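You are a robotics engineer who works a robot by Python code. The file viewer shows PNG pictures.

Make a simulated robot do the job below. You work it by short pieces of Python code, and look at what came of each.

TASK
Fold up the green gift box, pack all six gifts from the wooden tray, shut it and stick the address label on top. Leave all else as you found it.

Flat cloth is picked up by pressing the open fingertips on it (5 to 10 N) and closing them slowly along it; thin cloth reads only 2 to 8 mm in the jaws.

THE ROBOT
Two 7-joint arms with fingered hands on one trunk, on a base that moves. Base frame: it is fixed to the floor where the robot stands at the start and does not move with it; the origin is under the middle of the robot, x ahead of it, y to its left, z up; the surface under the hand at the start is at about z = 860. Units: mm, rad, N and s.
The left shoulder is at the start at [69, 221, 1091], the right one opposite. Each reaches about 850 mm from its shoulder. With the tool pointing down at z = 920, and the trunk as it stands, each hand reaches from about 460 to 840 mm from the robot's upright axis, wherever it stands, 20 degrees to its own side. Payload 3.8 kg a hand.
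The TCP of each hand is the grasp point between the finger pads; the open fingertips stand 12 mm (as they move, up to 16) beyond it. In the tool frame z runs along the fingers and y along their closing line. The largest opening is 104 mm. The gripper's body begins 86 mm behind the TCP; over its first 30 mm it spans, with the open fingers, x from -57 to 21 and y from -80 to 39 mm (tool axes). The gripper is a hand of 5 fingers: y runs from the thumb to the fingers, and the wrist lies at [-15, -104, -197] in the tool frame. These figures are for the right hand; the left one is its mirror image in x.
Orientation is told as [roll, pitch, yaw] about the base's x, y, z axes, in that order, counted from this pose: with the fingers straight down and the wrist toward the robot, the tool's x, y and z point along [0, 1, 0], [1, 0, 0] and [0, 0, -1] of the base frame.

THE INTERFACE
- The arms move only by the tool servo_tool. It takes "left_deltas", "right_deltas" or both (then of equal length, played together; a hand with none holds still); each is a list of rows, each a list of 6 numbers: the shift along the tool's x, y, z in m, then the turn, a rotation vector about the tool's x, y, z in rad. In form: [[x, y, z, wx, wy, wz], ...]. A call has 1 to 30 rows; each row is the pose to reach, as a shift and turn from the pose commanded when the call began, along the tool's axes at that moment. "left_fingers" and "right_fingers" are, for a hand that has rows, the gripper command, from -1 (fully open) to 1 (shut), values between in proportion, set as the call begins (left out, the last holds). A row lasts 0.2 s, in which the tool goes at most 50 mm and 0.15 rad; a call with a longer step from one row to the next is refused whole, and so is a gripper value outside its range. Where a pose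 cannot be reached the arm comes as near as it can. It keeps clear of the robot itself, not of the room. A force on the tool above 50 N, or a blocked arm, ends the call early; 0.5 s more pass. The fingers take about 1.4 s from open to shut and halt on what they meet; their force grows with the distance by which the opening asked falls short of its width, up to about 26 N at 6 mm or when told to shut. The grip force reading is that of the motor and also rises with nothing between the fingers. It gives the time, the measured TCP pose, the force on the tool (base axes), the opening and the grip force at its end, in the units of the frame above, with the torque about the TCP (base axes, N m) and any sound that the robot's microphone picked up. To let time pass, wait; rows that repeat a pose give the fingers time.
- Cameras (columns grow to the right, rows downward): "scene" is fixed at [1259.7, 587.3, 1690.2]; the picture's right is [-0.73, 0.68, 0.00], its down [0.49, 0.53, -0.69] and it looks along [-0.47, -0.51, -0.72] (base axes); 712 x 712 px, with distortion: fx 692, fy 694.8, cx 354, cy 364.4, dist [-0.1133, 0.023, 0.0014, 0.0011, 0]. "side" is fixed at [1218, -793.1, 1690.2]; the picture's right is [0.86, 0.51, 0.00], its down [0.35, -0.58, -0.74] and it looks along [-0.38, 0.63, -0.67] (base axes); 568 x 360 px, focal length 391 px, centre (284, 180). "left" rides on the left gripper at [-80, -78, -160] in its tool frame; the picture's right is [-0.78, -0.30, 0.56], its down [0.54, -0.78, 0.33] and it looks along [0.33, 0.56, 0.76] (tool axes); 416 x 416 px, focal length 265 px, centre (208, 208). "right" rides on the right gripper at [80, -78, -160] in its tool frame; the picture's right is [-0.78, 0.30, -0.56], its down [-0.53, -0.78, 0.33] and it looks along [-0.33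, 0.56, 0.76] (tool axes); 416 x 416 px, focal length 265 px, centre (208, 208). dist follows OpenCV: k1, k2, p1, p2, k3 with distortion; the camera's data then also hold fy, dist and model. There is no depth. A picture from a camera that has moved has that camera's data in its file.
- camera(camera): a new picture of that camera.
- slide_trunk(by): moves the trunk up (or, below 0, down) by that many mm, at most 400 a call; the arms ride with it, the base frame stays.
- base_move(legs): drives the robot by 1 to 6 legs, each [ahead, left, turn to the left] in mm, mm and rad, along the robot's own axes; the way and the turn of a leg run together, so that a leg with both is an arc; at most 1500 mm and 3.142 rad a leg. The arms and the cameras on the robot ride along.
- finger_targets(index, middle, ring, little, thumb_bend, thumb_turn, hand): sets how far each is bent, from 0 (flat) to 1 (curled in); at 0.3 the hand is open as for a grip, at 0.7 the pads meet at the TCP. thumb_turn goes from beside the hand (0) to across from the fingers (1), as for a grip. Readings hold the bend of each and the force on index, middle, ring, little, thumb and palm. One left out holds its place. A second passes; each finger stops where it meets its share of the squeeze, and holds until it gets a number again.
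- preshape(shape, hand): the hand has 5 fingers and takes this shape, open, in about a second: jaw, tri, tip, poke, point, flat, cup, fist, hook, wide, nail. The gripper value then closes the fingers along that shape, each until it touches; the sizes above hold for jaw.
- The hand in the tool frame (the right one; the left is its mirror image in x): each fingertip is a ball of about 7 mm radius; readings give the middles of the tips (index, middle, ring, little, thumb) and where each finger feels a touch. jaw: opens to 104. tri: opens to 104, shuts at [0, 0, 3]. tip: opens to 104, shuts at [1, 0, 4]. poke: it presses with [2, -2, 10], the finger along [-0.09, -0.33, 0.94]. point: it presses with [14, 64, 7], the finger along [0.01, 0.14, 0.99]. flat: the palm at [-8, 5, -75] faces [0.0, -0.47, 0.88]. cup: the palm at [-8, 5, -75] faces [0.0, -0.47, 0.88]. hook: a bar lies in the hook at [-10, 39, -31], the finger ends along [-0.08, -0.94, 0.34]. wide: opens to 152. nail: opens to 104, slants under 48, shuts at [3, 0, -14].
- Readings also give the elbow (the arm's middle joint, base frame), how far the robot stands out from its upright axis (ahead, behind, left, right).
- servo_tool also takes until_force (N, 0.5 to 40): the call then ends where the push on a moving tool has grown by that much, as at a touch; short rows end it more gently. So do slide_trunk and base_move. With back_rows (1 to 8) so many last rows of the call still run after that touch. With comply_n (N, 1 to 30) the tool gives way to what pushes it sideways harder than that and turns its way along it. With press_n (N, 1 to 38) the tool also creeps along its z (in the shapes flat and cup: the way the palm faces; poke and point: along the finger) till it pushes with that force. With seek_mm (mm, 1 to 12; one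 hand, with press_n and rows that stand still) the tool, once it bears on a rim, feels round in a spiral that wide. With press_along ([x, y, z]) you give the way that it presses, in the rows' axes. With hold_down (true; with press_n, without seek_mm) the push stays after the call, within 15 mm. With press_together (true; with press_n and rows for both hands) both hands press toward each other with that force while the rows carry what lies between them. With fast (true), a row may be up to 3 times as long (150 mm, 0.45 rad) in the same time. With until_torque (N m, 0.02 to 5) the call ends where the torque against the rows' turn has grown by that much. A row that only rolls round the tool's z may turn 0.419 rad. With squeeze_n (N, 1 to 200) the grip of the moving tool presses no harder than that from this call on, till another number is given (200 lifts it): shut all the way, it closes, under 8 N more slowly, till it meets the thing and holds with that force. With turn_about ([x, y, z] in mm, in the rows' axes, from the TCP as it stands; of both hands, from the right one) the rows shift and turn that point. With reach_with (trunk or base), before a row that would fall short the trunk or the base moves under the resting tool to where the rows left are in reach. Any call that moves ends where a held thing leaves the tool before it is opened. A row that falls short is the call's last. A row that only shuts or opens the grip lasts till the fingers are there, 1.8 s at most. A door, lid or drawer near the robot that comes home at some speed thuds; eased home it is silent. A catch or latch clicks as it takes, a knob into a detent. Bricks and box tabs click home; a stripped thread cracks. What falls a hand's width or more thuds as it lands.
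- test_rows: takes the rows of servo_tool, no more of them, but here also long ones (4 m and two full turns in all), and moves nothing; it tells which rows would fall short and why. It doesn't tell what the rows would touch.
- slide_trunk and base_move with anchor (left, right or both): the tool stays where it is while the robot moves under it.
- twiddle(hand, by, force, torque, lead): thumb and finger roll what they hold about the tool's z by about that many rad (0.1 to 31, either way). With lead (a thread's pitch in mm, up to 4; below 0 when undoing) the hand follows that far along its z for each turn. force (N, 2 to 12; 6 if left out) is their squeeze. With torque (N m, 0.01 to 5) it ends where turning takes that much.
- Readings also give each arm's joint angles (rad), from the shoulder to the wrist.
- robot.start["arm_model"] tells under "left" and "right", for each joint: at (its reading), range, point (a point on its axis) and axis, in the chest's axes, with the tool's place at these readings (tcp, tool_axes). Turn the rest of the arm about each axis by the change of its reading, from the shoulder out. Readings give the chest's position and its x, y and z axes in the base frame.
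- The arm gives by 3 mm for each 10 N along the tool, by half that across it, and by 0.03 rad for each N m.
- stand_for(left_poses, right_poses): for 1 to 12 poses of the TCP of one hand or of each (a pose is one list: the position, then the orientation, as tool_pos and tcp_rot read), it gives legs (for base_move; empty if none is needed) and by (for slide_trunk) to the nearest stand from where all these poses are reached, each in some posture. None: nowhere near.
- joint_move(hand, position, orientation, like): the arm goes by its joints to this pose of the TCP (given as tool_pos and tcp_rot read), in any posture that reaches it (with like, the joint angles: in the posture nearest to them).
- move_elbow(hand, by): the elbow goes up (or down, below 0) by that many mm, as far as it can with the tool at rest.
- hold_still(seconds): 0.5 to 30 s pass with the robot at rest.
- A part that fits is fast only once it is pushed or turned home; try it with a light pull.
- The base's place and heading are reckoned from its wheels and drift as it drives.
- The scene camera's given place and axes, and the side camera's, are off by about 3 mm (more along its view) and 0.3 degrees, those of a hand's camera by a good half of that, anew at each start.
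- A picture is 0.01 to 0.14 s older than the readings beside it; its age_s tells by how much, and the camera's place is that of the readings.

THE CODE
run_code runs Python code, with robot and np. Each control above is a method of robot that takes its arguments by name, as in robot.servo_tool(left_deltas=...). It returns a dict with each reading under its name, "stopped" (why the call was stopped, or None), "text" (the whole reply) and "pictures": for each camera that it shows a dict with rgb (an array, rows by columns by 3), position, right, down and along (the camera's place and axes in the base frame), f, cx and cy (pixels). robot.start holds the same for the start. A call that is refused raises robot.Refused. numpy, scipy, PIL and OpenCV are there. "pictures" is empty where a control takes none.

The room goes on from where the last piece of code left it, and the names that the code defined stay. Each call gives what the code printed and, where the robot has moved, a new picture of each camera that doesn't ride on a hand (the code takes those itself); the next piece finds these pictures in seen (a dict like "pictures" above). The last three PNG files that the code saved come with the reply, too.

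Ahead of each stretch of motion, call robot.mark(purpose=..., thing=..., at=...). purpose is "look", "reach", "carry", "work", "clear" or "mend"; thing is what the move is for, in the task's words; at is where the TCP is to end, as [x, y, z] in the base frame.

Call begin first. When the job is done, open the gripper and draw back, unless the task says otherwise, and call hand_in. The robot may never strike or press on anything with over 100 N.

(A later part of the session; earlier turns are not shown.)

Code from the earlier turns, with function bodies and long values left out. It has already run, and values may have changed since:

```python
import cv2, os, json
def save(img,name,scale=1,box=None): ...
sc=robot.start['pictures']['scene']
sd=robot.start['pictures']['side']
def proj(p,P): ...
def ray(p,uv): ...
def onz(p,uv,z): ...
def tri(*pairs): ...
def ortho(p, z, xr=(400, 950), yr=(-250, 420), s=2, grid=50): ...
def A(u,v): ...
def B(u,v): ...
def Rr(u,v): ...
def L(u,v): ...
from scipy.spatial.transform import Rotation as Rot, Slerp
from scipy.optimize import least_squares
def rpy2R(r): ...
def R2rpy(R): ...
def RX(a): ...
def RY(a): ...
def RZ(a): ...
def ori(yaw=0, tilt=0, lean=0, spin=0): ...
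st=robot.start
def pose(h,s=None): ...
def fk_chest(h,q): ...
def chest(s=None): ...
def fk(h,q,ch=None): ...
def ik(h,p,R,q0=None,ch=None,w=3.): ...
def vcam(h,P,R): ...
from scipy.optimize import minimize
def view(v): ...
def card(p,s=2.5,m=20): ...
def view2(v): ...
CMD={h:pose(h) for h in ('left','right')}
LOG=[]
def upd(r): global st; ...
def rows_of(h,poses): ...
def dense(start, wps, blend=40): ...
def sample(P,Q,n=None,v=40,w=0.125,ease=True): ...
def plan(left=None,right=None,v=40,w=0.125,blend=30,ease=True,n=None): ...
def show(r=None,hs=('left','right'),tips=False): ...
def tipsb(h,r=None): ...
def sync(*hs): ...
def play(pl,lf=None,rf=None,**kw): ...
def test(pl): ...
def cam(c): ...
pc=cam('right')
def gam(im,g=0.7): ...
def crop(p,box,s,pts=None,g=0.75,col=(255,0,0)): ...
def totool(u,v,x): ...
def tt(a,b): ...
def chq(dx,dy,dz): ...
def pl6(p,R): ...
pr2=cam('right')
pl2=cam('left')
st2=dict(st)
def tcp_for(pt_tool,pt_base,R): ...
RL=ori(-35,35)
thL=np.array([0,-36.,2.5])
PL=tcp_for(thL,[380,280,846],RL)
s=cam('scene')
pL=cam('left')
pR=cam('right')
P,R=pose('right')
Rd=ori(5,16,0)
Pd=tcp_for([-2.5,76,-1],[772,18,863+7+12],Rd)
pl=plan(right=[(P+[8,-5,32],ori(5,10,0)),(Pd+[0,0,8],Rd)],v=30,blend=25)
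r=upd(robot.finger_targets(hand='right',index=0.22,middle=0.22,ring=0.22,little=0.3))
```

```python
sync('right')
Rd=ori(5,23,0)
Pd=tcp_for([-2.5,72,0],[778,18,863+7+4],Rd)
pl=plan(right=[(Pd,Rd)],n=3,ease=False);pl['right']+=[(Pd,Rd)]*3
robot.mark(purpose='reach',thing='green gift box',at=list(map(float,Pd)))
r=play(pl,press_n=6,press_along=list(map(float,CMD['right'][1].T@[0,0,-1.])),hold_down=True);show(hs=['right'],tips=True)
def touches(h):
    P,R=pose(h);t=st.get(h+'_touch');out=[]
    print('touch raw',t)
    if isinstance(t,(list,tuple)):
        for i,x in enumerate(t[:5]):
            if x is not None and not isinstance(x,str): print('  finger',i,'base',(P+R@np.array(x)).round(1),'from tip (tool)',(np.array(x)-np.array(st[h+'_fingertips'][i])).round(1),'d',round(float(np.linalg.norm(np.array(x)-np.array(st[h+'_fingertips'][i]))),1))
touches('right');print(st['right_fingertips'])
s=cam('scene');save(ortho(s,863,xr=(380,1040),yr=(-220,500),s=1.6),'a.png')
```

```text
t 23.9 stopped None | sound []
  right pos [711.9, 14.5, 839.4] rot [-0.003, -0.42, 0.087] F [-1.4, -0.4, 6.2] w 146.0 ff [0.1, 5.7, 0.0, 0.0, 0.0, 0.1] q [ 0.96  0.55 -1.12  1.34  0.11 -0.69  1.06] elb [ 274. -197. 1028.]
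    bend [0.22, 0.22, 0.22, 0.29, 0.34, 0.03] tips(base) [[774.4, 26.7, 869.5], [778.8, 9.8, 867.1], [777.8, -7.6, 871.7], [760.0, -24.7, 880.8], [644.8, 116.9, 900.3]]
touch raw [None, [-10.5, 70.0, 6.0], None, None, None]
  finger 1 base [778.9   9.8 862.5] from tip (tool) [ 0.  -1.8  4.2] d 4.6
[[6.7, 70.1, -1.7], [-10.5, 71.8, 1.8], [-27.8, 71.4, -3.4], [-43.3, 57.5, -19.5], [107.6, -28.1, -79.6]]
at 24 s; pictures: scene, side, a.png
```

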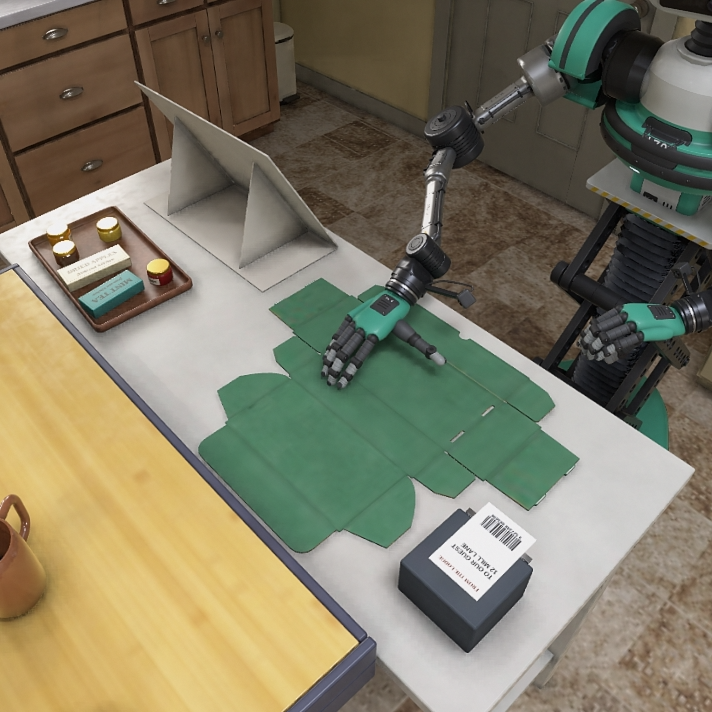

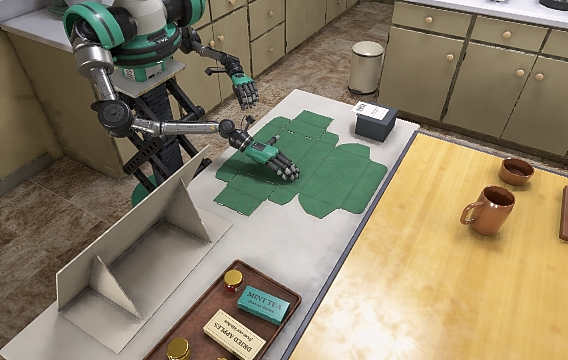

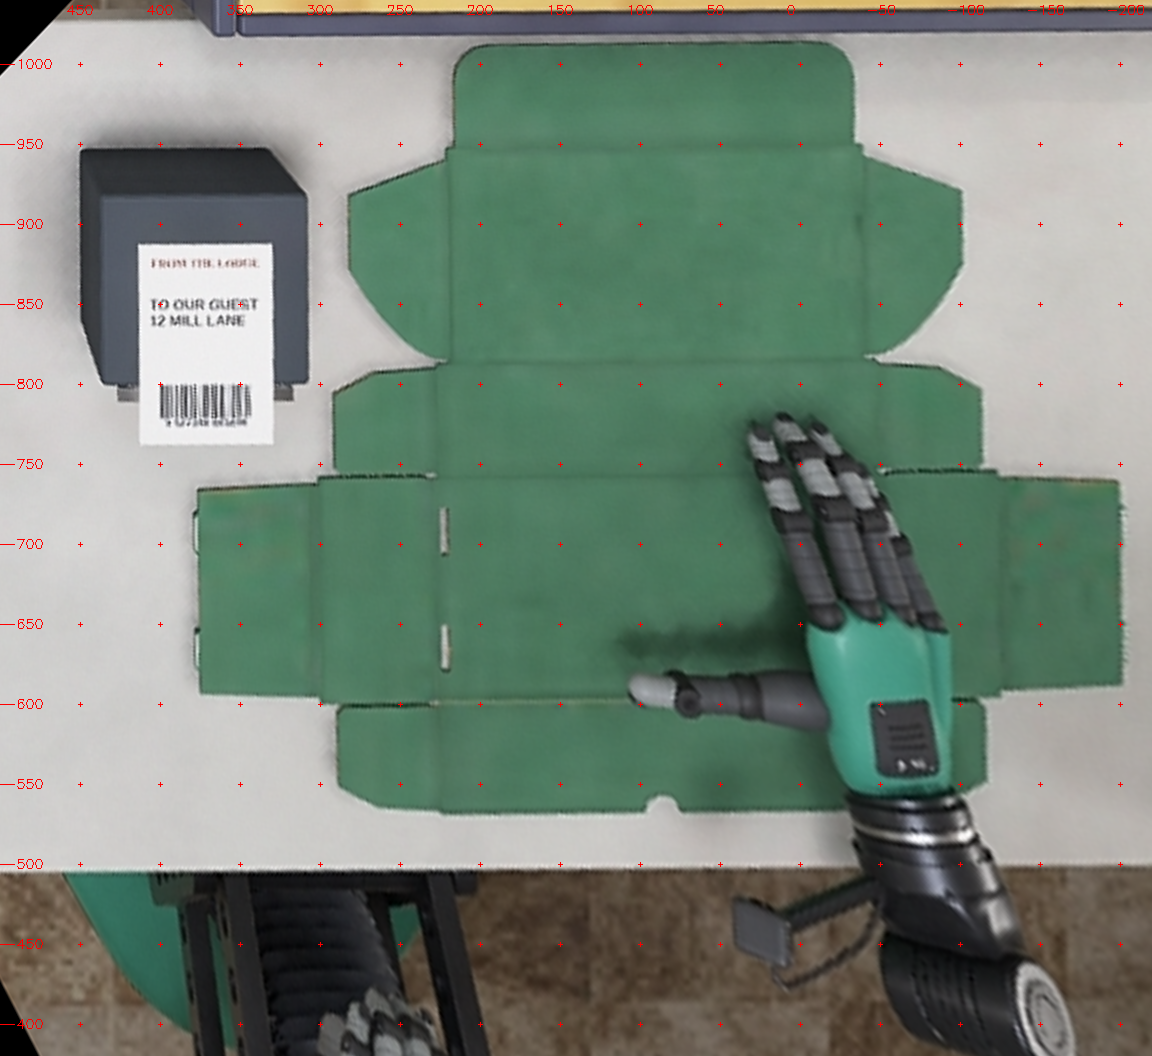

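```python
def plan(left=None,right=None,v=40,w=0.125,blend=30,ease=True,n=None,pt=None):
    pt=pt or {};D={}
    for h,wp in (('left',left),('right',right)):
        if not wp: continue
        o=np.asarray(pt.get(h,[0,0,0]),float)
        P,Q=dense((CMD[h][0]+CMD[h][1]@o,CMD[h][1]),wp,blend);D[h]=(P-Q.apply(o),Q)
    if n is None:n=max(len(sample(*D[h],v=v,w=w,ease=ease)) for h in D)
    return {h:sample(*D[h],n=n,v=v,w=w,ease=ease) for h in D}
def ptb(h,o): return CMD[h][0]+CMD[h][1]@np.asarray(o,float)
def down(h): return list(map(float,CMD[h][1].T@[0,0,-1.]))
MT=[-10.5,71.8,1.8];m0=ptb('right',MT)
R1=ori(5,23,-7)
pl=plan(right=[(m0+[-14,3,0],R1),(m0+[-80,22,0],R1),(m0+[-127,66,0],R1)],v=15,w=0.06,blend=20,pt={'right':MT})
robot.mark(purpose='work',thing='green gift box',at=list(map(float,pl['right'][-1][0])))
r=play(pl,press_n=7,press_along=down('right'),hold_down=True);show(tips=True);touches('right')
s=cam('scene');save(ortho(s,863,xr=(380,1040),yr=(-220,500),s=1.6),'a.png');pL=cam('left');pR=cam('right');save(np.hstack([pL['rgb'],pR['rgb']]),'c.png',2)
```

```text
t 27.0 stopped None | sound []
  left pos [404.9, 265.9, 867.8] rot [0.007, -0.614, -0.608] F [-0.2, 0.5, 0.1] w 56.1 ff [0.0, 0.0, 0.0, 0.0, 0.1, 0.0] q [-0.52  0.4  -0.05  2.38  0.85 -0.52 -0.58] elb [-67. 487. 953.]
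    bend [0.48, 0.48, 0.48, 0.48, 0.49, 1.0] tips(base) [[426.8, 244.2, 884.1], [436.3, 257.1, 885.0], [444.7, 271.2, 889.0], [448.7, 286.7, 900.3], [382.5, 281.4, 844.5]]
  right pos [586.2, 78.3, 838.7] rot [-0.124, -0.401, 0.134] F [1.5, 0.0, 6.6] w 146.0 ff [1.5, 5.0, 0.1, 0.0, 0.1, 0.1] q [ 0.77  0.59 -1.16  1.81 -0.14 -1.12  1.14] elb [ 230. -206.  996.]
    bend [0.19, 0.21, 0.22, 0.3, 0.34, 0.03] tips(base) [[650.4, 96.2, 869.9], [655.1, 76.8, 869.9], [652.3, 59.8, 872.8], [634.5, 43.9, 883.9], [519.6, 187.0, 888.2]]
touch raw [[10.3, 70.4, 0.9], [-10.2, 74.0, 6.1], None, None, None]
  finger 0 base [649.9  97.1 864.2] from tip (tool) [ 1.6 -2.6  5. ] d 5.9
  finger 1 base [657.   76.9 863.2] from tip (tool) [ 0.7 -0.8  6.9] d 7.0
at 27 s; pictures: scene, side, a.png, c.png
```

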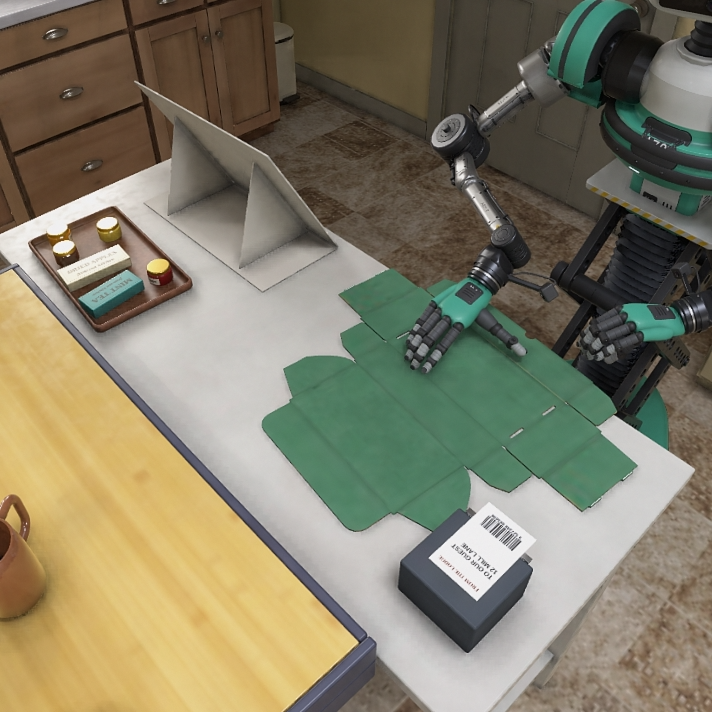

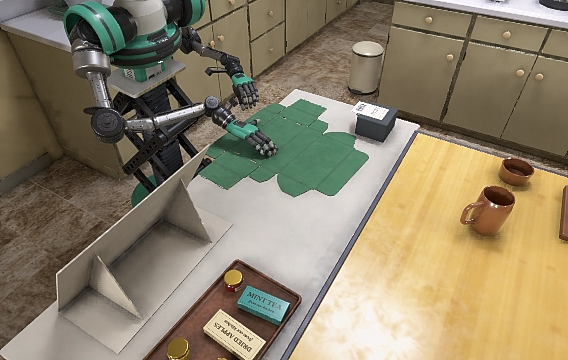

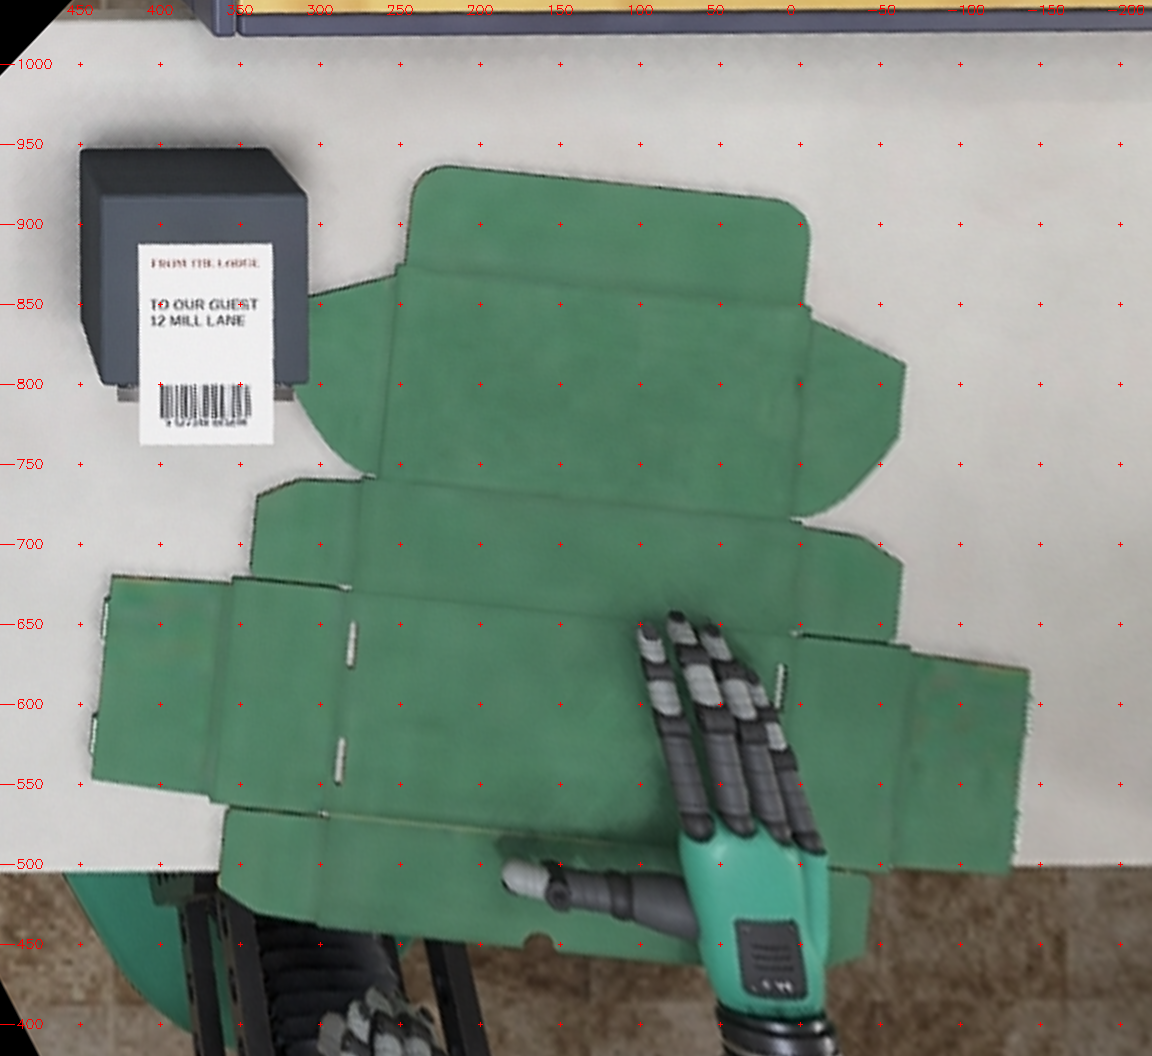

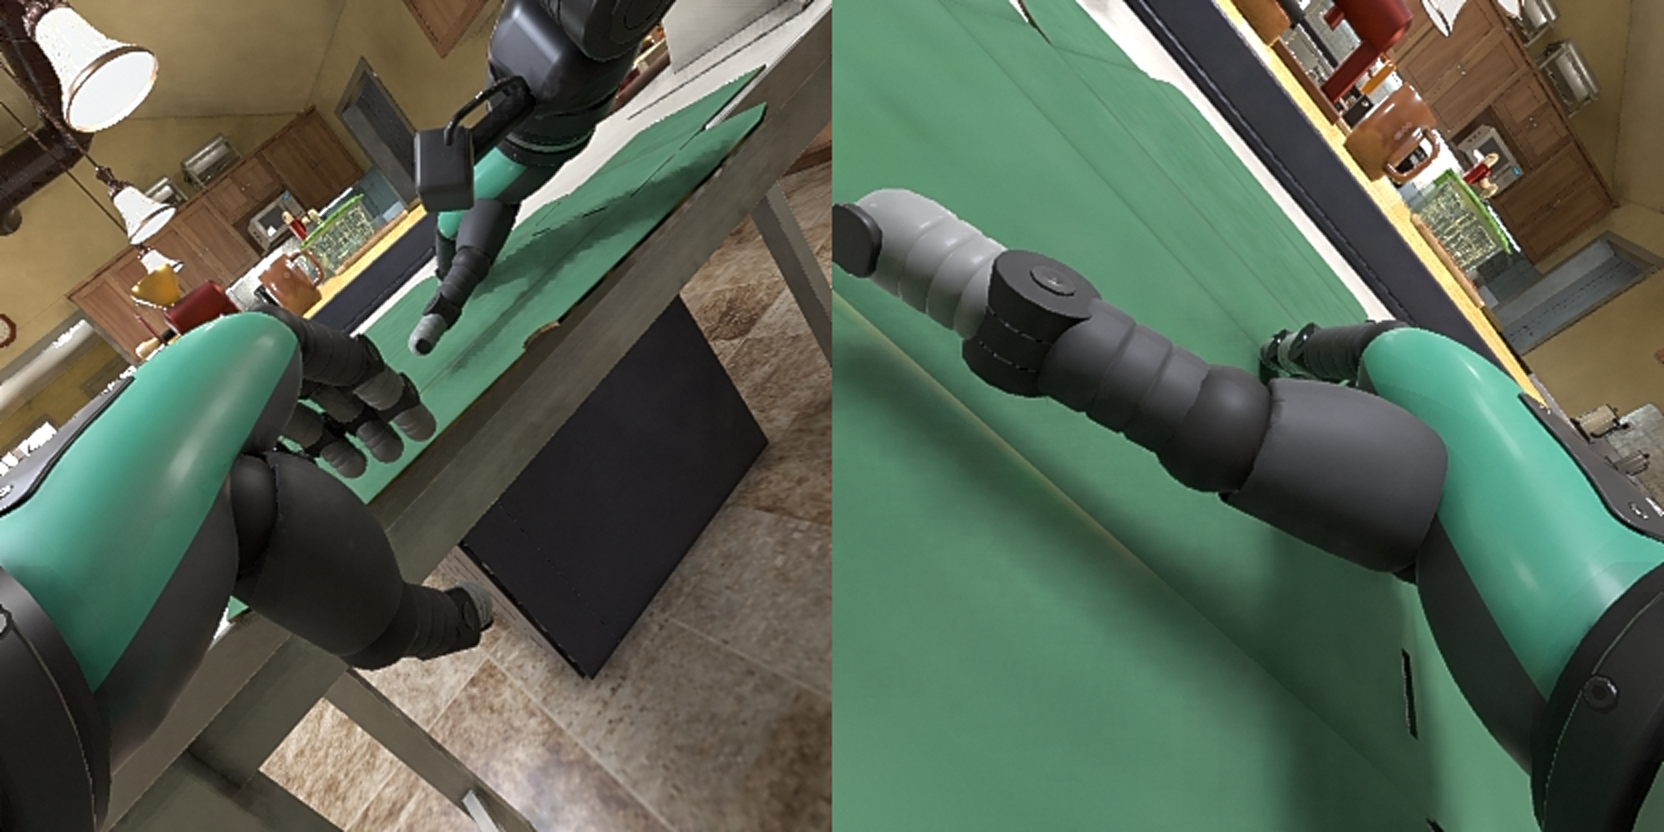

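```python
feat0=[(640,220),(712,220),(641,-48),(713,-47),(608,374),(736,374),(611,-202),(738,-201),(604,298),(744,298),(607,-127),(745,-126),(535,84),(815,216),(816,-44),(921,278),(921,-103),(550,287),(553,-117),(797,288),(798,-114),(948,215),(950,-40),(1008,205),(1008,-28)]
def patch(p,c,z=863,r=16,s=3):
    im=ortho(p,z,xr=(c[0]-r,c[0]+r),yr=(c[1]-r,c[1]+r),s=s,grid=0).astype(np.float32)
    g=(im[...,0]+im[...,2])/2/ (im[...,1]+10)
    return cv2.GaussianBlur(g,(0,0),3.0),im
views={'sc':sc,'sd':sd,'R0':p_right,'L0':p_left,'R2':pr2,'L2':pl2,'Rc':pc}
obs=[]
for i,c in enumerate(feat0):
    ref,_=patch(sc,c,r=13)
    for k,p in views.items():
        uv=proj(p,[c[0],c[1],863])[0];H,W=p['rgb'].shape[:2]
        if np.isnan(uv).any() or uv[0]<12 or uv[1]<12 or uv[0]>W-12 or uv[1]>H-12: continue
        g,im=patch(p,c,r=22)
        if (im.sum(2)<150).mean()>0.04: continue
        m=cv2.matchTemplate(g,ref,cv2.TM_CCOEFF_NORMED);_,mx,_,loc=cv2.minMaxLoc(m)
        if mx<0.86: continue
        dx=-(loc[1]-27)/3;dy=-(loc[0]-27)/3
        if max(abs(dx),abs(dy))>8: continue
        obs.append((k,i,proj(p,[c[0]+dx,c[1]+dy,863])[0],dx,dy))
for k in views: print(k,[(o[1],round(o[3],1),round(o[4],1)) for o in obs if o[0]==k] if k!='sc' else '')
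# fingertip sightings (picture, 3D point, pixel)
tipobs=[('sc',tipsb('right',LOG[0])[4],(300+705/12-.5,765/12-.5)),('sc',tipsb('right',LOG[0])[0],(300+395/12-.5,805/12-.5)),
('sc',tipsb('right',robot.start)[4],(350+622/7-.5,110+538/7-.5)),('sc',tipsb('right',st2)[4],(385+370/7-.5,150+695/7-.5)),
('sd',tipsb('right',st2)[4],(205+(1182-700)/14.11-.5,60+733/14.11-.5))]
def corr(p,x,hand=False):
    q=dict(p);B_=np.array([p['right'],p['down'],p['along']]).T
    Rn=B_@Rot.from_rotvec(x[3:6]).as_matrix();q['position']=np.asarray(p['position'])+B_@x[:3];q['right'],q['down'],q['along']=Rn.T
    return q
idx={'sc':0,'sd':1,'R0':2,'R2':2,'Rc':2,'L0':3,'L2':3};nf=len(feat0)
def resid(x):
    X=x[:24].reshape(4,6);F=x[24:24+2*nf].reshape(nf,2);E=x[24+2*nf:].reshape(5,6);out=[]
    cv={k:corr(views[k],X[idx[k]]) for k in views}
    for j,k in enumerate(['R0','R2','Rc','L0','L2']):cv[k]=corr(cv[k],E[j])
    for k,i,uv,_,_ in obs: out+=list((proj(cv[k],[*F[i],863])[0]-uv)/0.4)
    for k,P,uv in tipobs: out+=list((proj(cv[k],P)[0]-uv)/0.7)
    sg=np.array([[3,3,5,.005,.005,.005]]*2+[[1.6,1.6,2.5,.003,.003,.003]]*2)
    return np.r_[out,(X/sg).ravel(),(E/[.8,.8,.8,.003,.003,.003]).ravel(),((F-feat0)/20).ravel()]
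sol=least_squares(resid,np.r_[np.zeros(24),np.array(feat0,float).ravel(),np.zeros(30)],loss='soft_l1',x_scale=np.r_[[1,1,1,.002,.002,.002]*4,np.ones(2*nf),[1,1,1,.002,.002,.002]*5])
CX=sol.x[:24].reshape(4,6);print((CX*[1,1,1,1000,1000,1000]).round(1));print('rms',np.sqrt(np.mean(sol.fun[:2*len(obs)]**2))*.4,sol.fun[2*len(obs):2*len(obs)+10]*.7)
CI={'scene':0,'side':1,'right':2,'left':3}
def cam(c): return corr(robot.camera(camera=c)['pictures'][c],CX[CI[c]])
scc=corr(sc,CX[0])
save(ortho(scc,863,xr=(520,1030),yr=(60,400),s=3,grid=10*5),'a.png');save(ortho(corr(pr2,CX[2]),863,xr=(520,1030),yr=(-220,120),s=3),'b.png')
print((sol.x[24:24+2*nf].reshape(nf,2)-feat0).round(1).tolist())
```

```text
sc 
sd [(4, 1.3, -0.7), (5, -0.3, -2.0), (6, 3.3, 0.7), (7, 3.0, 0.3), (8, 2.0, -1.0), (9, 0.3, -1.0), (10, 3.3, -1.7), (11, 1.7, 0.7), (12, 2.3, 0.3), (13, 0.7, -3.3), (14, 2.0, 0.3), (15, -0.7, -0.7), (16, 3.0, 0.3), (17, 2.3, 0.0), (18, 4.0, 0.0), (19, 0.0, -1.0), (20, 3.3, 0.0), (21, 0.3, -1.3), (22, 2.3, 0.0), (23, -0.7, -0.3), (24, 2.0, -1.0)]
R0 [(2, 1.0, -1.7), (3, 1.3, -1.7), (10, 3.3, -0.7), (13, -0.7, -3.0), (14, 0.7, -0.7), (16, 1.7, 0.3), (18, 4.3, 0.0), (20, 3.0, 0.3), (22, 0.3, 0.0)]
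L0 [(0, 2.7, -5.3), (1, 2.0, -5.3), (4, 3.0, -5.3), (5, 2.7, -6.0), (8, 2.7, -5.3), (9, 2.0, -5.3), (13, 1.7, -3.3), (15, 2.7, -6.7), (17, 2.3, -5.3), (19, 2.7, -6.3), (21, 1.7, -6.3)]
R2 [(1, -0.7, -3.0), (2, 0.3, -0.7), (10, 1.7, 0.0), (13, -2.0, -1.3), (14, -1.3, 0.0), (15, -2.3, -3.7), (19, -0.7, -3.7), (21, -3.7, -3.3)]
L2 [(4, 2.3, -5.3), (5, 2.0, -5.7), (9, 1.3, -5.0), (13, 1.3, -5.0), (15, 2.0, -6.0), (19, 1.7, -5.7), (21, 2.0, -6.0)]
Rc [(6, 3.0, -2.3), (10, 3.0, -3.3), (11, 2.0, -3.7), (16, 4.7, 7.0), (20, 2.7, -2.7), (22, 1.0, -4.0)]
[[-1.5 -2.1  4.2 -1.8 -1.5 -2.4]
 [-0.8 -0.8 -0.9 -1.5  0.  -0.1]
 [ 1.3 -0.1 -1.  -0.1 -0.4 -0.2]
 [-0.2  0.4  0.2 -2.1 -0.3 -1.5]]
rms 0.3079531278095678 [-0.08 -0.   -0.2   0.38  0.38 -0.18 -0.44 -0.36  0.08  0.31]
[[1.9, -3.4], [1.2, -3.2], [1.9, -2.5], [2.1, -2.5], [1.6, -3.9], [0.8, -3.9], [3.4, -1.3], [3.0, -1.2], [1.8, -3.7], [0.9, -3.3], [3.2, -2.2], [2.5, -1.9], [2.9, -2.8], [0.7, -2.4], [1.9, -1.8], [0.5, -3.3], [2.4, -0.6], [1.8, -3.9], [4.1, -1.4], [1.0, -3.6], [3.0, -1.2], [0.5, -3.0], [1.8, -1.5], [0.4, -2.5], [1.4, -1.6]]
at 27 s; pictures: a.png, b.png
```

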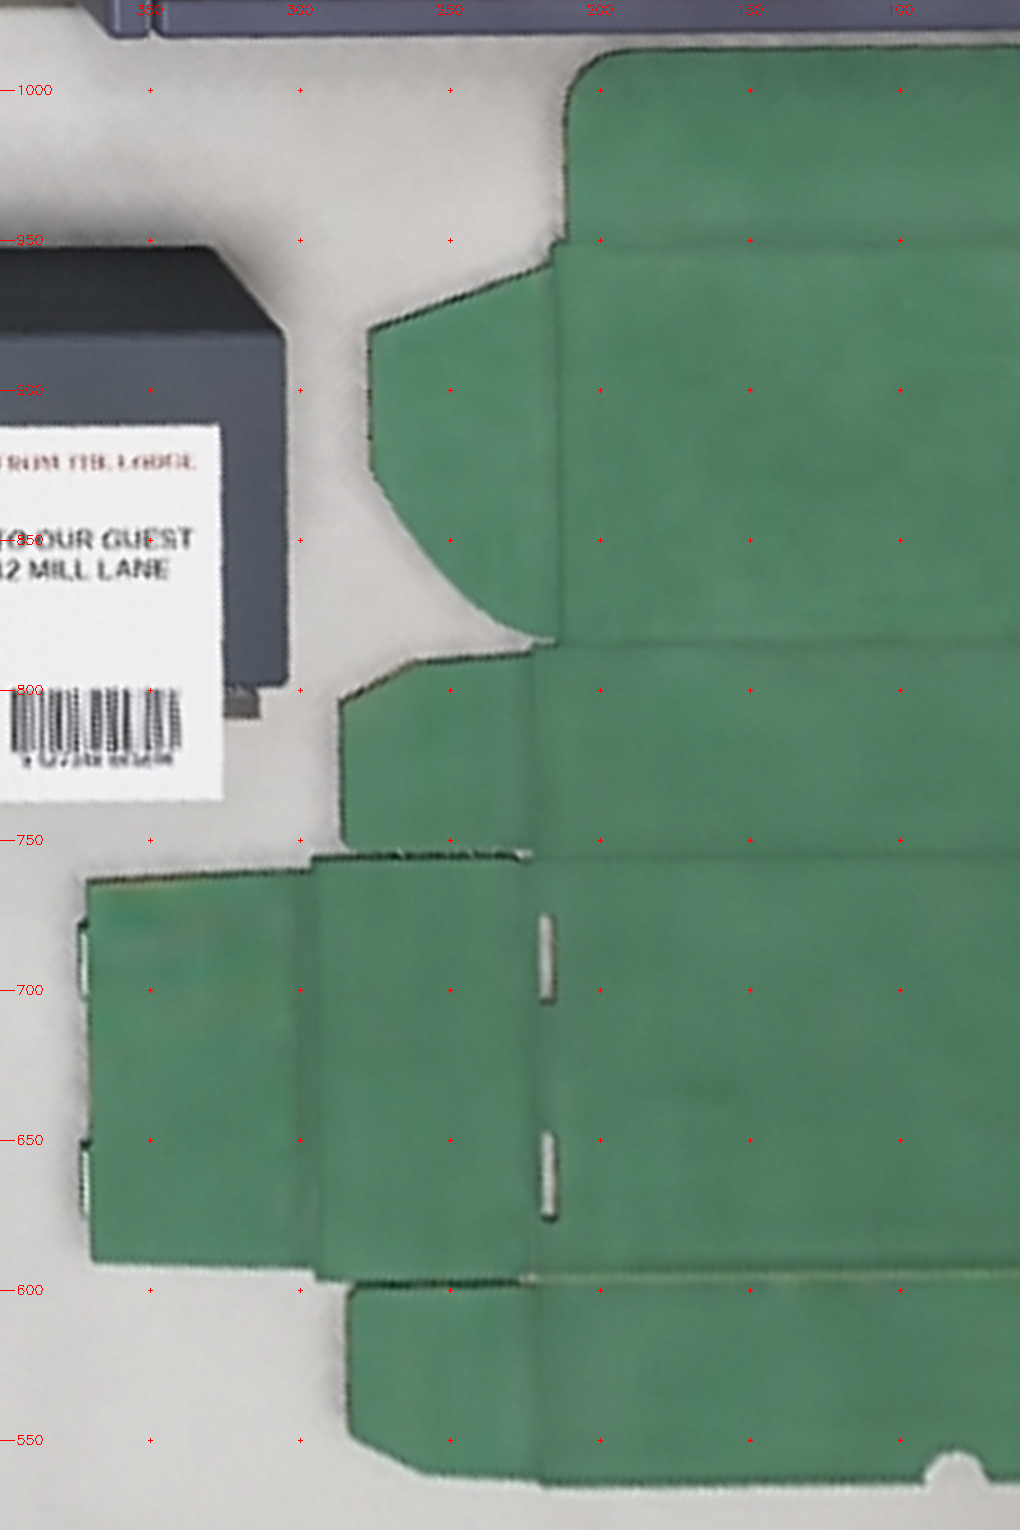

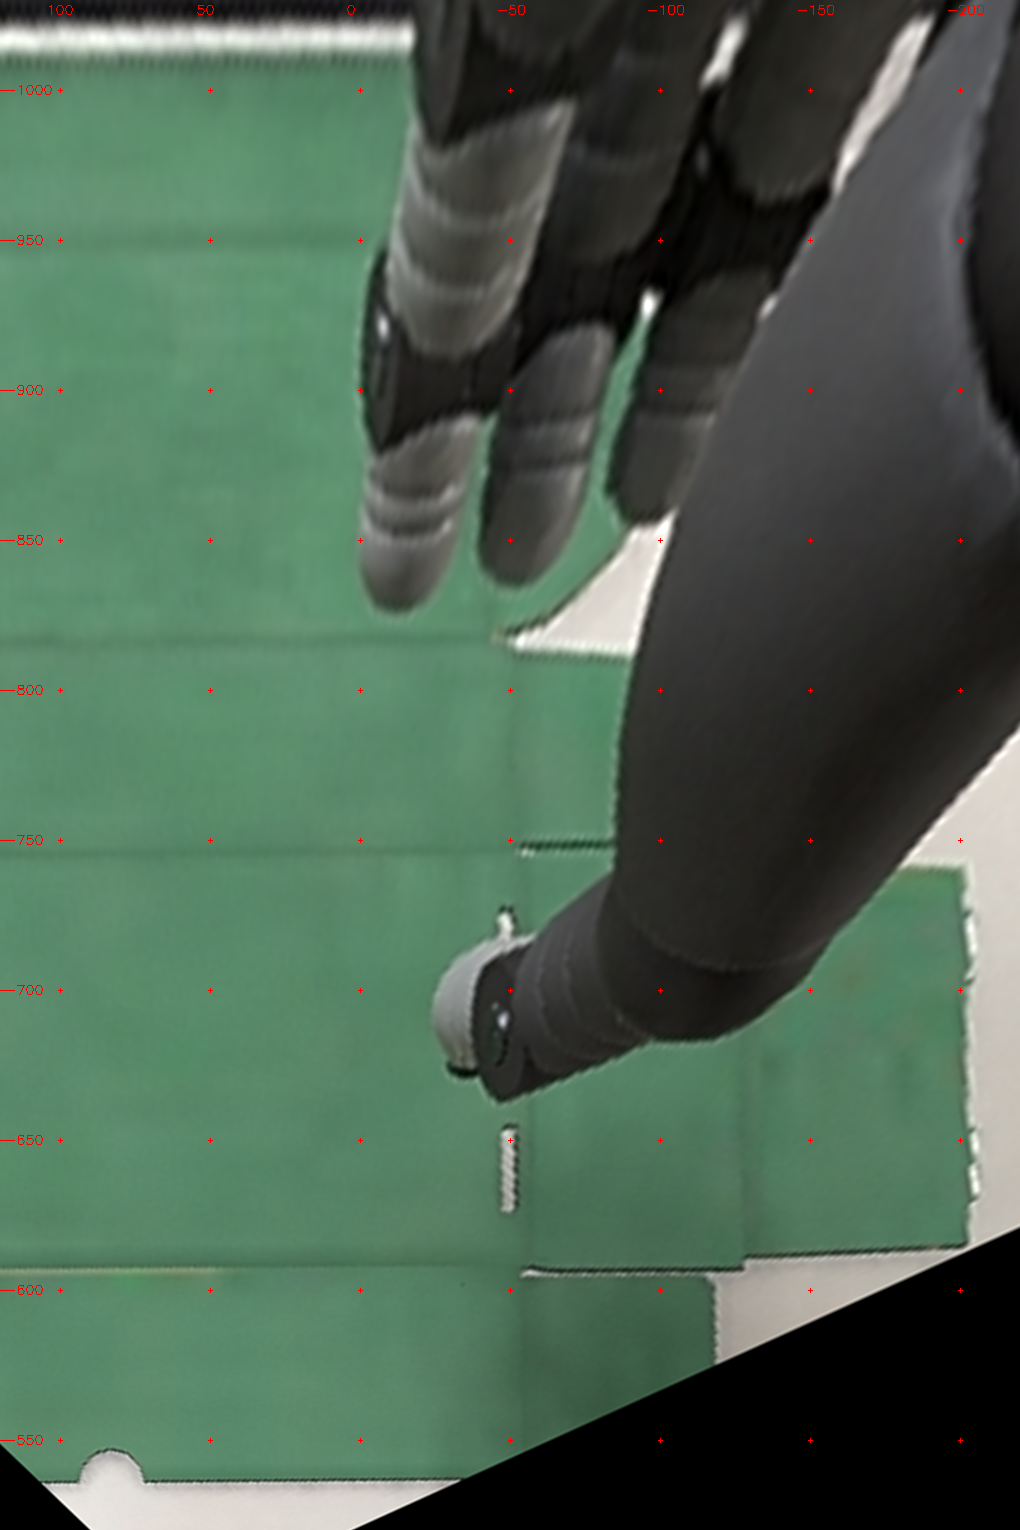

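```python
ZT=863.0
def Tm(R=np.eye(3),t=(0,0,0)):
    M=np.eye(4);M[:3,:3]=R;M[:3,3]=t;return M
def child(M,origin,d,a):
    # child frame: x = outward from hinge, y = along hinge, z = inner face normal; a = valley fold in degrees
    return M@Tm(RZ(d),(origin[0],origin[1],0))@Tm(RY(-a))
BOX=dict(x=676,y=84,yaw=0.35,z=ZT,pitch=0,f=0,b=0,lid=0,tuck=0,wl=0,wr=0,fl=0,fr=0,bl=0,br=0,ol=0,sl=0,il=0,orr=0,sr=0,ir=0)
def frames(b):
    M=Tm(RZ(b['yaw']),(b['x'],b['y'],b['z']))@Tm(t=(69.5,0,0))@Tm(RY(b['pitch']))@Tm(t=(-69.5,0,0))
    F={'base':M}
    F['front']=child(M,(-69.5,0),180,b['f']);F['back']=child(M,(69.5,0),0,b['b'])
    F['fl']=child(F['front'],(0,-137),-90,b['fl']);F['fr']=child(F['front'],(0,137),90,b['fr'])
    F['bl']=child(F['back'],(0,137),90,b['bl']);F['br']=child(F['back'],(0,-137),-90,b['br'])
    F['lid']=child(F['back'],(71,0),0,b['lid']);F['tuck']=child(F['lid'],(133,0),0,b['tuck'])
    F['wl']=child(F['lid'],(0,128.5),90,b['wl']);F['wr']=child(F['lid'],(0,-128.5),-90,b['wr'])
    for s,d,o in(('l',90,'ol'),('r',-90,'orr')):
        F['o'+s]=child(M,(0,139.5*np.sign(d)),d,b[o]);F['s'+s]=child(F['o'+s],(72,0),0,b['s'+s]);F['i'+s]=child(F['s'+s],(5,0),0,b['i'+s])
    return F
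ear=np.array([(0,2.5),(62,2.5),(64.5,5),(64.5,51),(40,66),(0,68)]);wing=np.array([(0,1),(12,4),(23,12),(44,34),(63,58),(63,104),(0,127)])
rect=lambda a,b,w,w2=None:np.array([(a,-w),(b,-(w2 or w)),(b,(w2 or w)),(a,w)])
POLY={'base':rect(-69.5,69.5,139.5),'front':np.array([(0,-137),(70.5,-137),(70.5,-11),(63,-7),(60.5,0),(63,7),(70.5,11),(70.5,137),(0,137)]),'back':rect(0,71,137),'lid':rect(0,133,129.5),
'tuck':np.array([(0,-125.5),(48,-125.5),(60,-120),(65,-108),(65,108),(60,120),(48,125.5),(0,125.5)]),
'fl':ear,'fr':ear*[1,-1],'bl':ear*[1,-1],'br':ear,'wl':wing*[1,-1],'wr':wing,
'ol':rect(0,72,70.5),'or':rect(0,72,70.5),'sl':rect(0,5,66.5),'sr':rect(0,5,66.5),'il':rect(0,70,66.5,63),'ir':rect(0,70,66.5,63)}
def panels(b):
    F=frames(b);return {k:(np.c_[POLY[k],np.zeros(len(POLY[k])),np.ones(len(POLY[k]))]@F[k].T)[:,:3] for k in POLY}
def bpt(b,k,x,y,z=0): return (frames(b)[k]@[x,y,z,1])[:3]
def over(p,b,box=None,s=2,g=0.8,only=None,pts=None):
    H,W=p['rgb'].shape[:2];box=box or(0,0,W,H);im=crop(p,box,s,pts,g)
    if b is not None:
      for k,Q in panels(b).items():
        if only and k not in only: continue
        for a,c in zip(Q,np.roll(Q,-1,0)):
            uv=proj(p,np.linspace(a,c,max(2,int(np.linalg.norm(a-c)/3))))
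            for u in uv:
                if not np.isnan(u).any() and abs(u).max()<3000: cv2.circle(im,(int(round((u[0]-box[0]+.5)*s-.5)),int(round((u[1]-box[1]+.5)*s-.5))),1 if s>=3 else 0,(255,0,255),-1)
    return im
def greenmask(p):
    a=p['rgb'].astype(np.float32);r,g,b=a[...,0],a[...,1],a[...,2]
    return np.clip(((g-(r+b)/2)/(g+15)-0.08)/0.16,0,1)
def render(p,b,ss=2):
    H,W=p['rgb'].shape[:2];m=np.zeros((H*ss,W*ss),np.uint8)
    for k,Q in panels(b).items():
        E=np.vstack([np.linspace(a,c,6)[:-1] for a,c in zip(Q,np.roll(Q,-1,0))]);uv=proj(p,E);uv=uv[~np.isnan(uv).any(1)]
        if len(uv)>2: cv2.fillPoly(m,[np.round((np.clip(uv,-3000,3000)+.5)*ss*16-8).astype(np.int32)],255,cv2.LINE_AA,4)
    return cv2.resize(m,(W,H),interpolation=cv2.INTER_AREA)/255.
def fitbox(ps,b,keys,step=None):
    # silhouette fit; dark (robot) pixels are ignored
    D=[]
    for p in ps:
        a=p['rgb'].astype(np.float32);g=greenmask(p);teal=(a[...,2]-a[...,0]>32)&(a[...,1]>120)
        ign=cv2.dilate((((a.max(2)<85)&(g<.3))|teal).astype(np.uint8),np.ones((2,2),np.uint8))>0
        near=cv2.dilate((render(p,b)>0).astype(np.uint8),np.ones((41,41),np.uint8))>0
        D.append((p,g,(~ign)&near))
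    def cost(x):
        c=dict(b);c.update(zip(keys,x));return sum(np.abs(render(p,c)-g)[w].sum() for p,g,w in D)
    x0=np.array([b[k] for k in keys],float);sim=np.vstack([x0]+[x0+np.eye(len(keys))[i]*(1.5 if k=='yaw' else 5) for i,k in enumerate(keys)])
    r=minimize(cost,x0,method='Nelder-Mead',options=dict(initial_simplex=sim,xatol=.15,fatol=2,maxfev=120*len(keys)))
    c=dict(b);c.update(zip(keys,[round(float(v),1) for v in r.x]));print({k:c[k] for k in keys},round(r.fun));return c
b0=fitbox([scc,corr(sd,CX[1])],BOX,['x','y','yaw'])
s=cam('scene');d=cam('side')
BOX=fitbox([s,d],dict(BOX,x=588,y=145,yaw=-5.5),['x','y','yaw'])
save(over(s,BOX,(240,250,660,550),3),'a.png')
print({k:v.round().tolist() for k,v in panels(BOX).items() if k in('base','front')})
print('table edge',[onz(s,uv,861).round(1) for uv in [(694,469.5),(640,436),(345,247)]])
```

```text
{'x': 675.7, 'y': 83.8, 'yaw': 0.5} 2406
{'x': 589.3, 'y': 147.3, 'yaw': -5.8} 3211
{'base': [[506.0, 16.0, 863.0], [644.0, 1.0, 863.0], [673.0, 279.0, 863.0], [534.0, 293.0, 863.0]], 'front': [[534.0, 291.0, 863.0], [464.0, 298.0, 863.0], [451.0, 172.0, 863.0], [458.0, 168.0, 863.0], [460.0, 160.0, 863.0], [457.0, 154.0, 863.0], [449.0, 151.0, 863.0], [436.0, 25.0, 863.0], [506.0, 18.0, 863.0]]}
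table edge [array([497. , 502.4, 861. ]), array([502.2, 411.6, 861. ]), array([ 517.8, -243.1,  861. ])]
at 27 s; pictures: a.png
```

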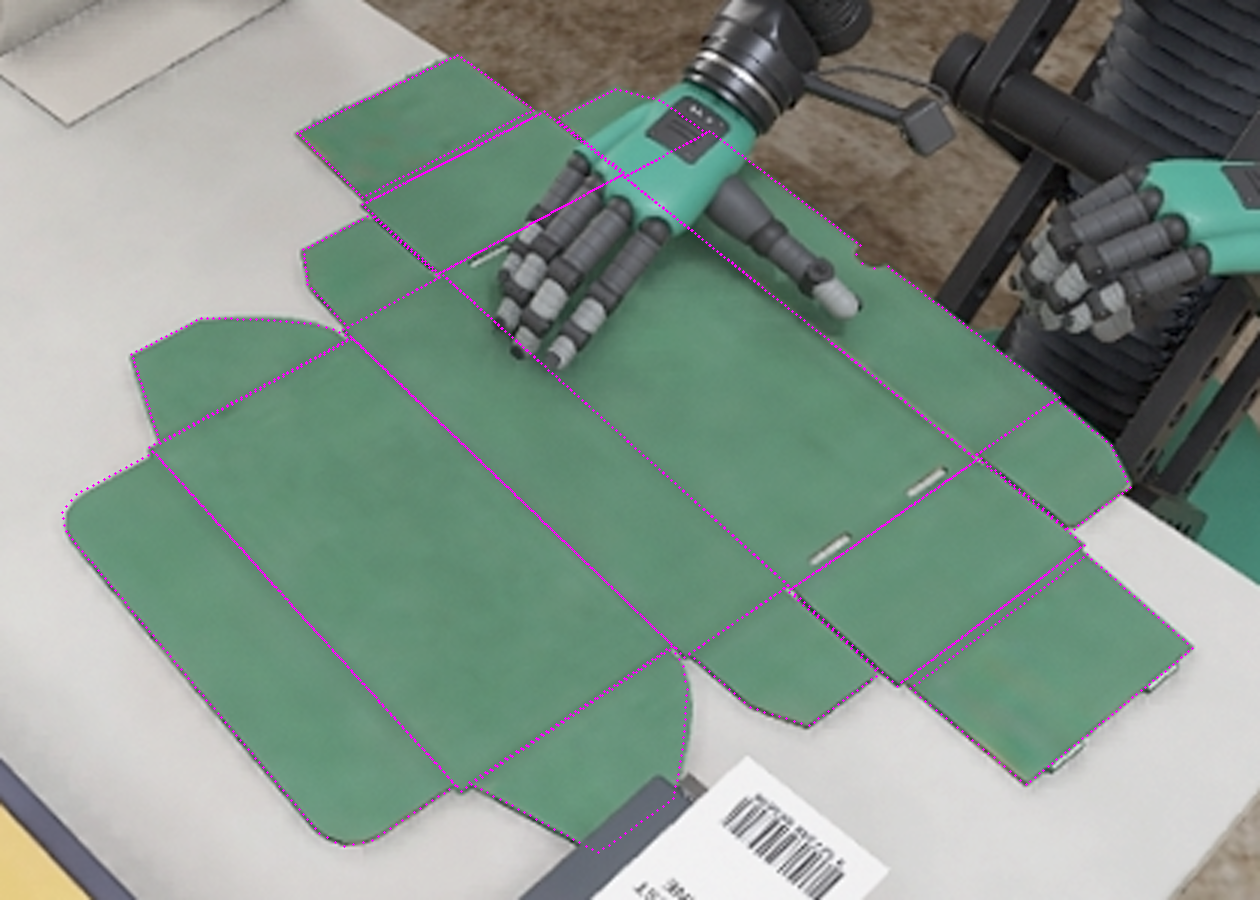

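```python
RL=ori(-20,66);pin=bpt(BOX,'front',55,-100,-1.2);print(pin)
Rh=ori(8,-28,-2)
m0=ptb('right',MT)
pl=plan(left=[(pin+[-22,6,0],ori(-24,60)),(pin,RL)],right=[(m0+[0,0,14],ori(6,17,-6)),([660,84,885],Rh)],pt={'right':MT},blend=15,v=25)
r=test(pl)
if 'every row' in r['text']:
    robot.mark(purpose='reach',thing='green gift box',at=list(map(float,pin)))
    r=play(pl,lf=0.4);show(tips=True);sync('right')
    pL=cam('left');save(over(pL,BOX,s=3),'c.png')
```

```text
[475.54 259.37 861.8 ]
9 rows: every row is in reach
left fingertips at the last pose, as now bent (base frame): [[492.0, 248.0, 893.0], [498.0, 264.0, 893.0], [500.0, 280.0, 895.0], [495.0, 298.0, 902.0], [466.0, 264.0, 828.0]]
right fingertips at the last pose, as now bent (base frame): [[660.0, 104.0, 882.0], [663.0, 84.0, 878.0], [663.0, 67.0, 884.0], [661.0, 51.0, 905.0], [595.0, 199.0, 993.0]]
t 29.3 stopped None | sound []
  left pos [478.4, 260.2, 861.8] rot [0.007, -1.158, -0.349] F [0.3, 0.1, -1.0] w 30.0 ff [0.1, 0.1, 0.1, 0.0, 0.1, 0.0] q [-0.2   0.61 -0.52  1.93  0.93  0.55 -0.59] elb [ 16. 528. 948.]
    bend [0.58, 0.58, 0.58, 0.58, 0.59, 1.0] tips(base) [[488.2, 250.7, 881.0], [493.9, 266.2, 880.3], [496.8, 282.7, 883.8], [491.8, 299.5, 890.1], [472.3, 262.2, 838.6]]
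  right pos [595.6, 87.3, 914.6] rot [-0.039, 0.509, 0.127] F [0.4, -0.2, 0.6] w 146.0 ff [0.0, 0.0, 0.0, 0.0, 0.1, 0.0] q [ 1.23  0.2  -0.94  1.09  0.83 -1.69  0.51] elb [ 334. -100. 1080.]
    bend [0.22, 0.22, 0.22, 0.3, 0.34, 0.03] tips(base) [[655.9, 102.3, 881.6], [660.0, 86.2, 878.5], [663.1, 68.0, 883.7], [661.0, 52.8, 905.1], [593.7, 198.6, 994.1]]
at 29 s; pictures: scene, side, c.png
```

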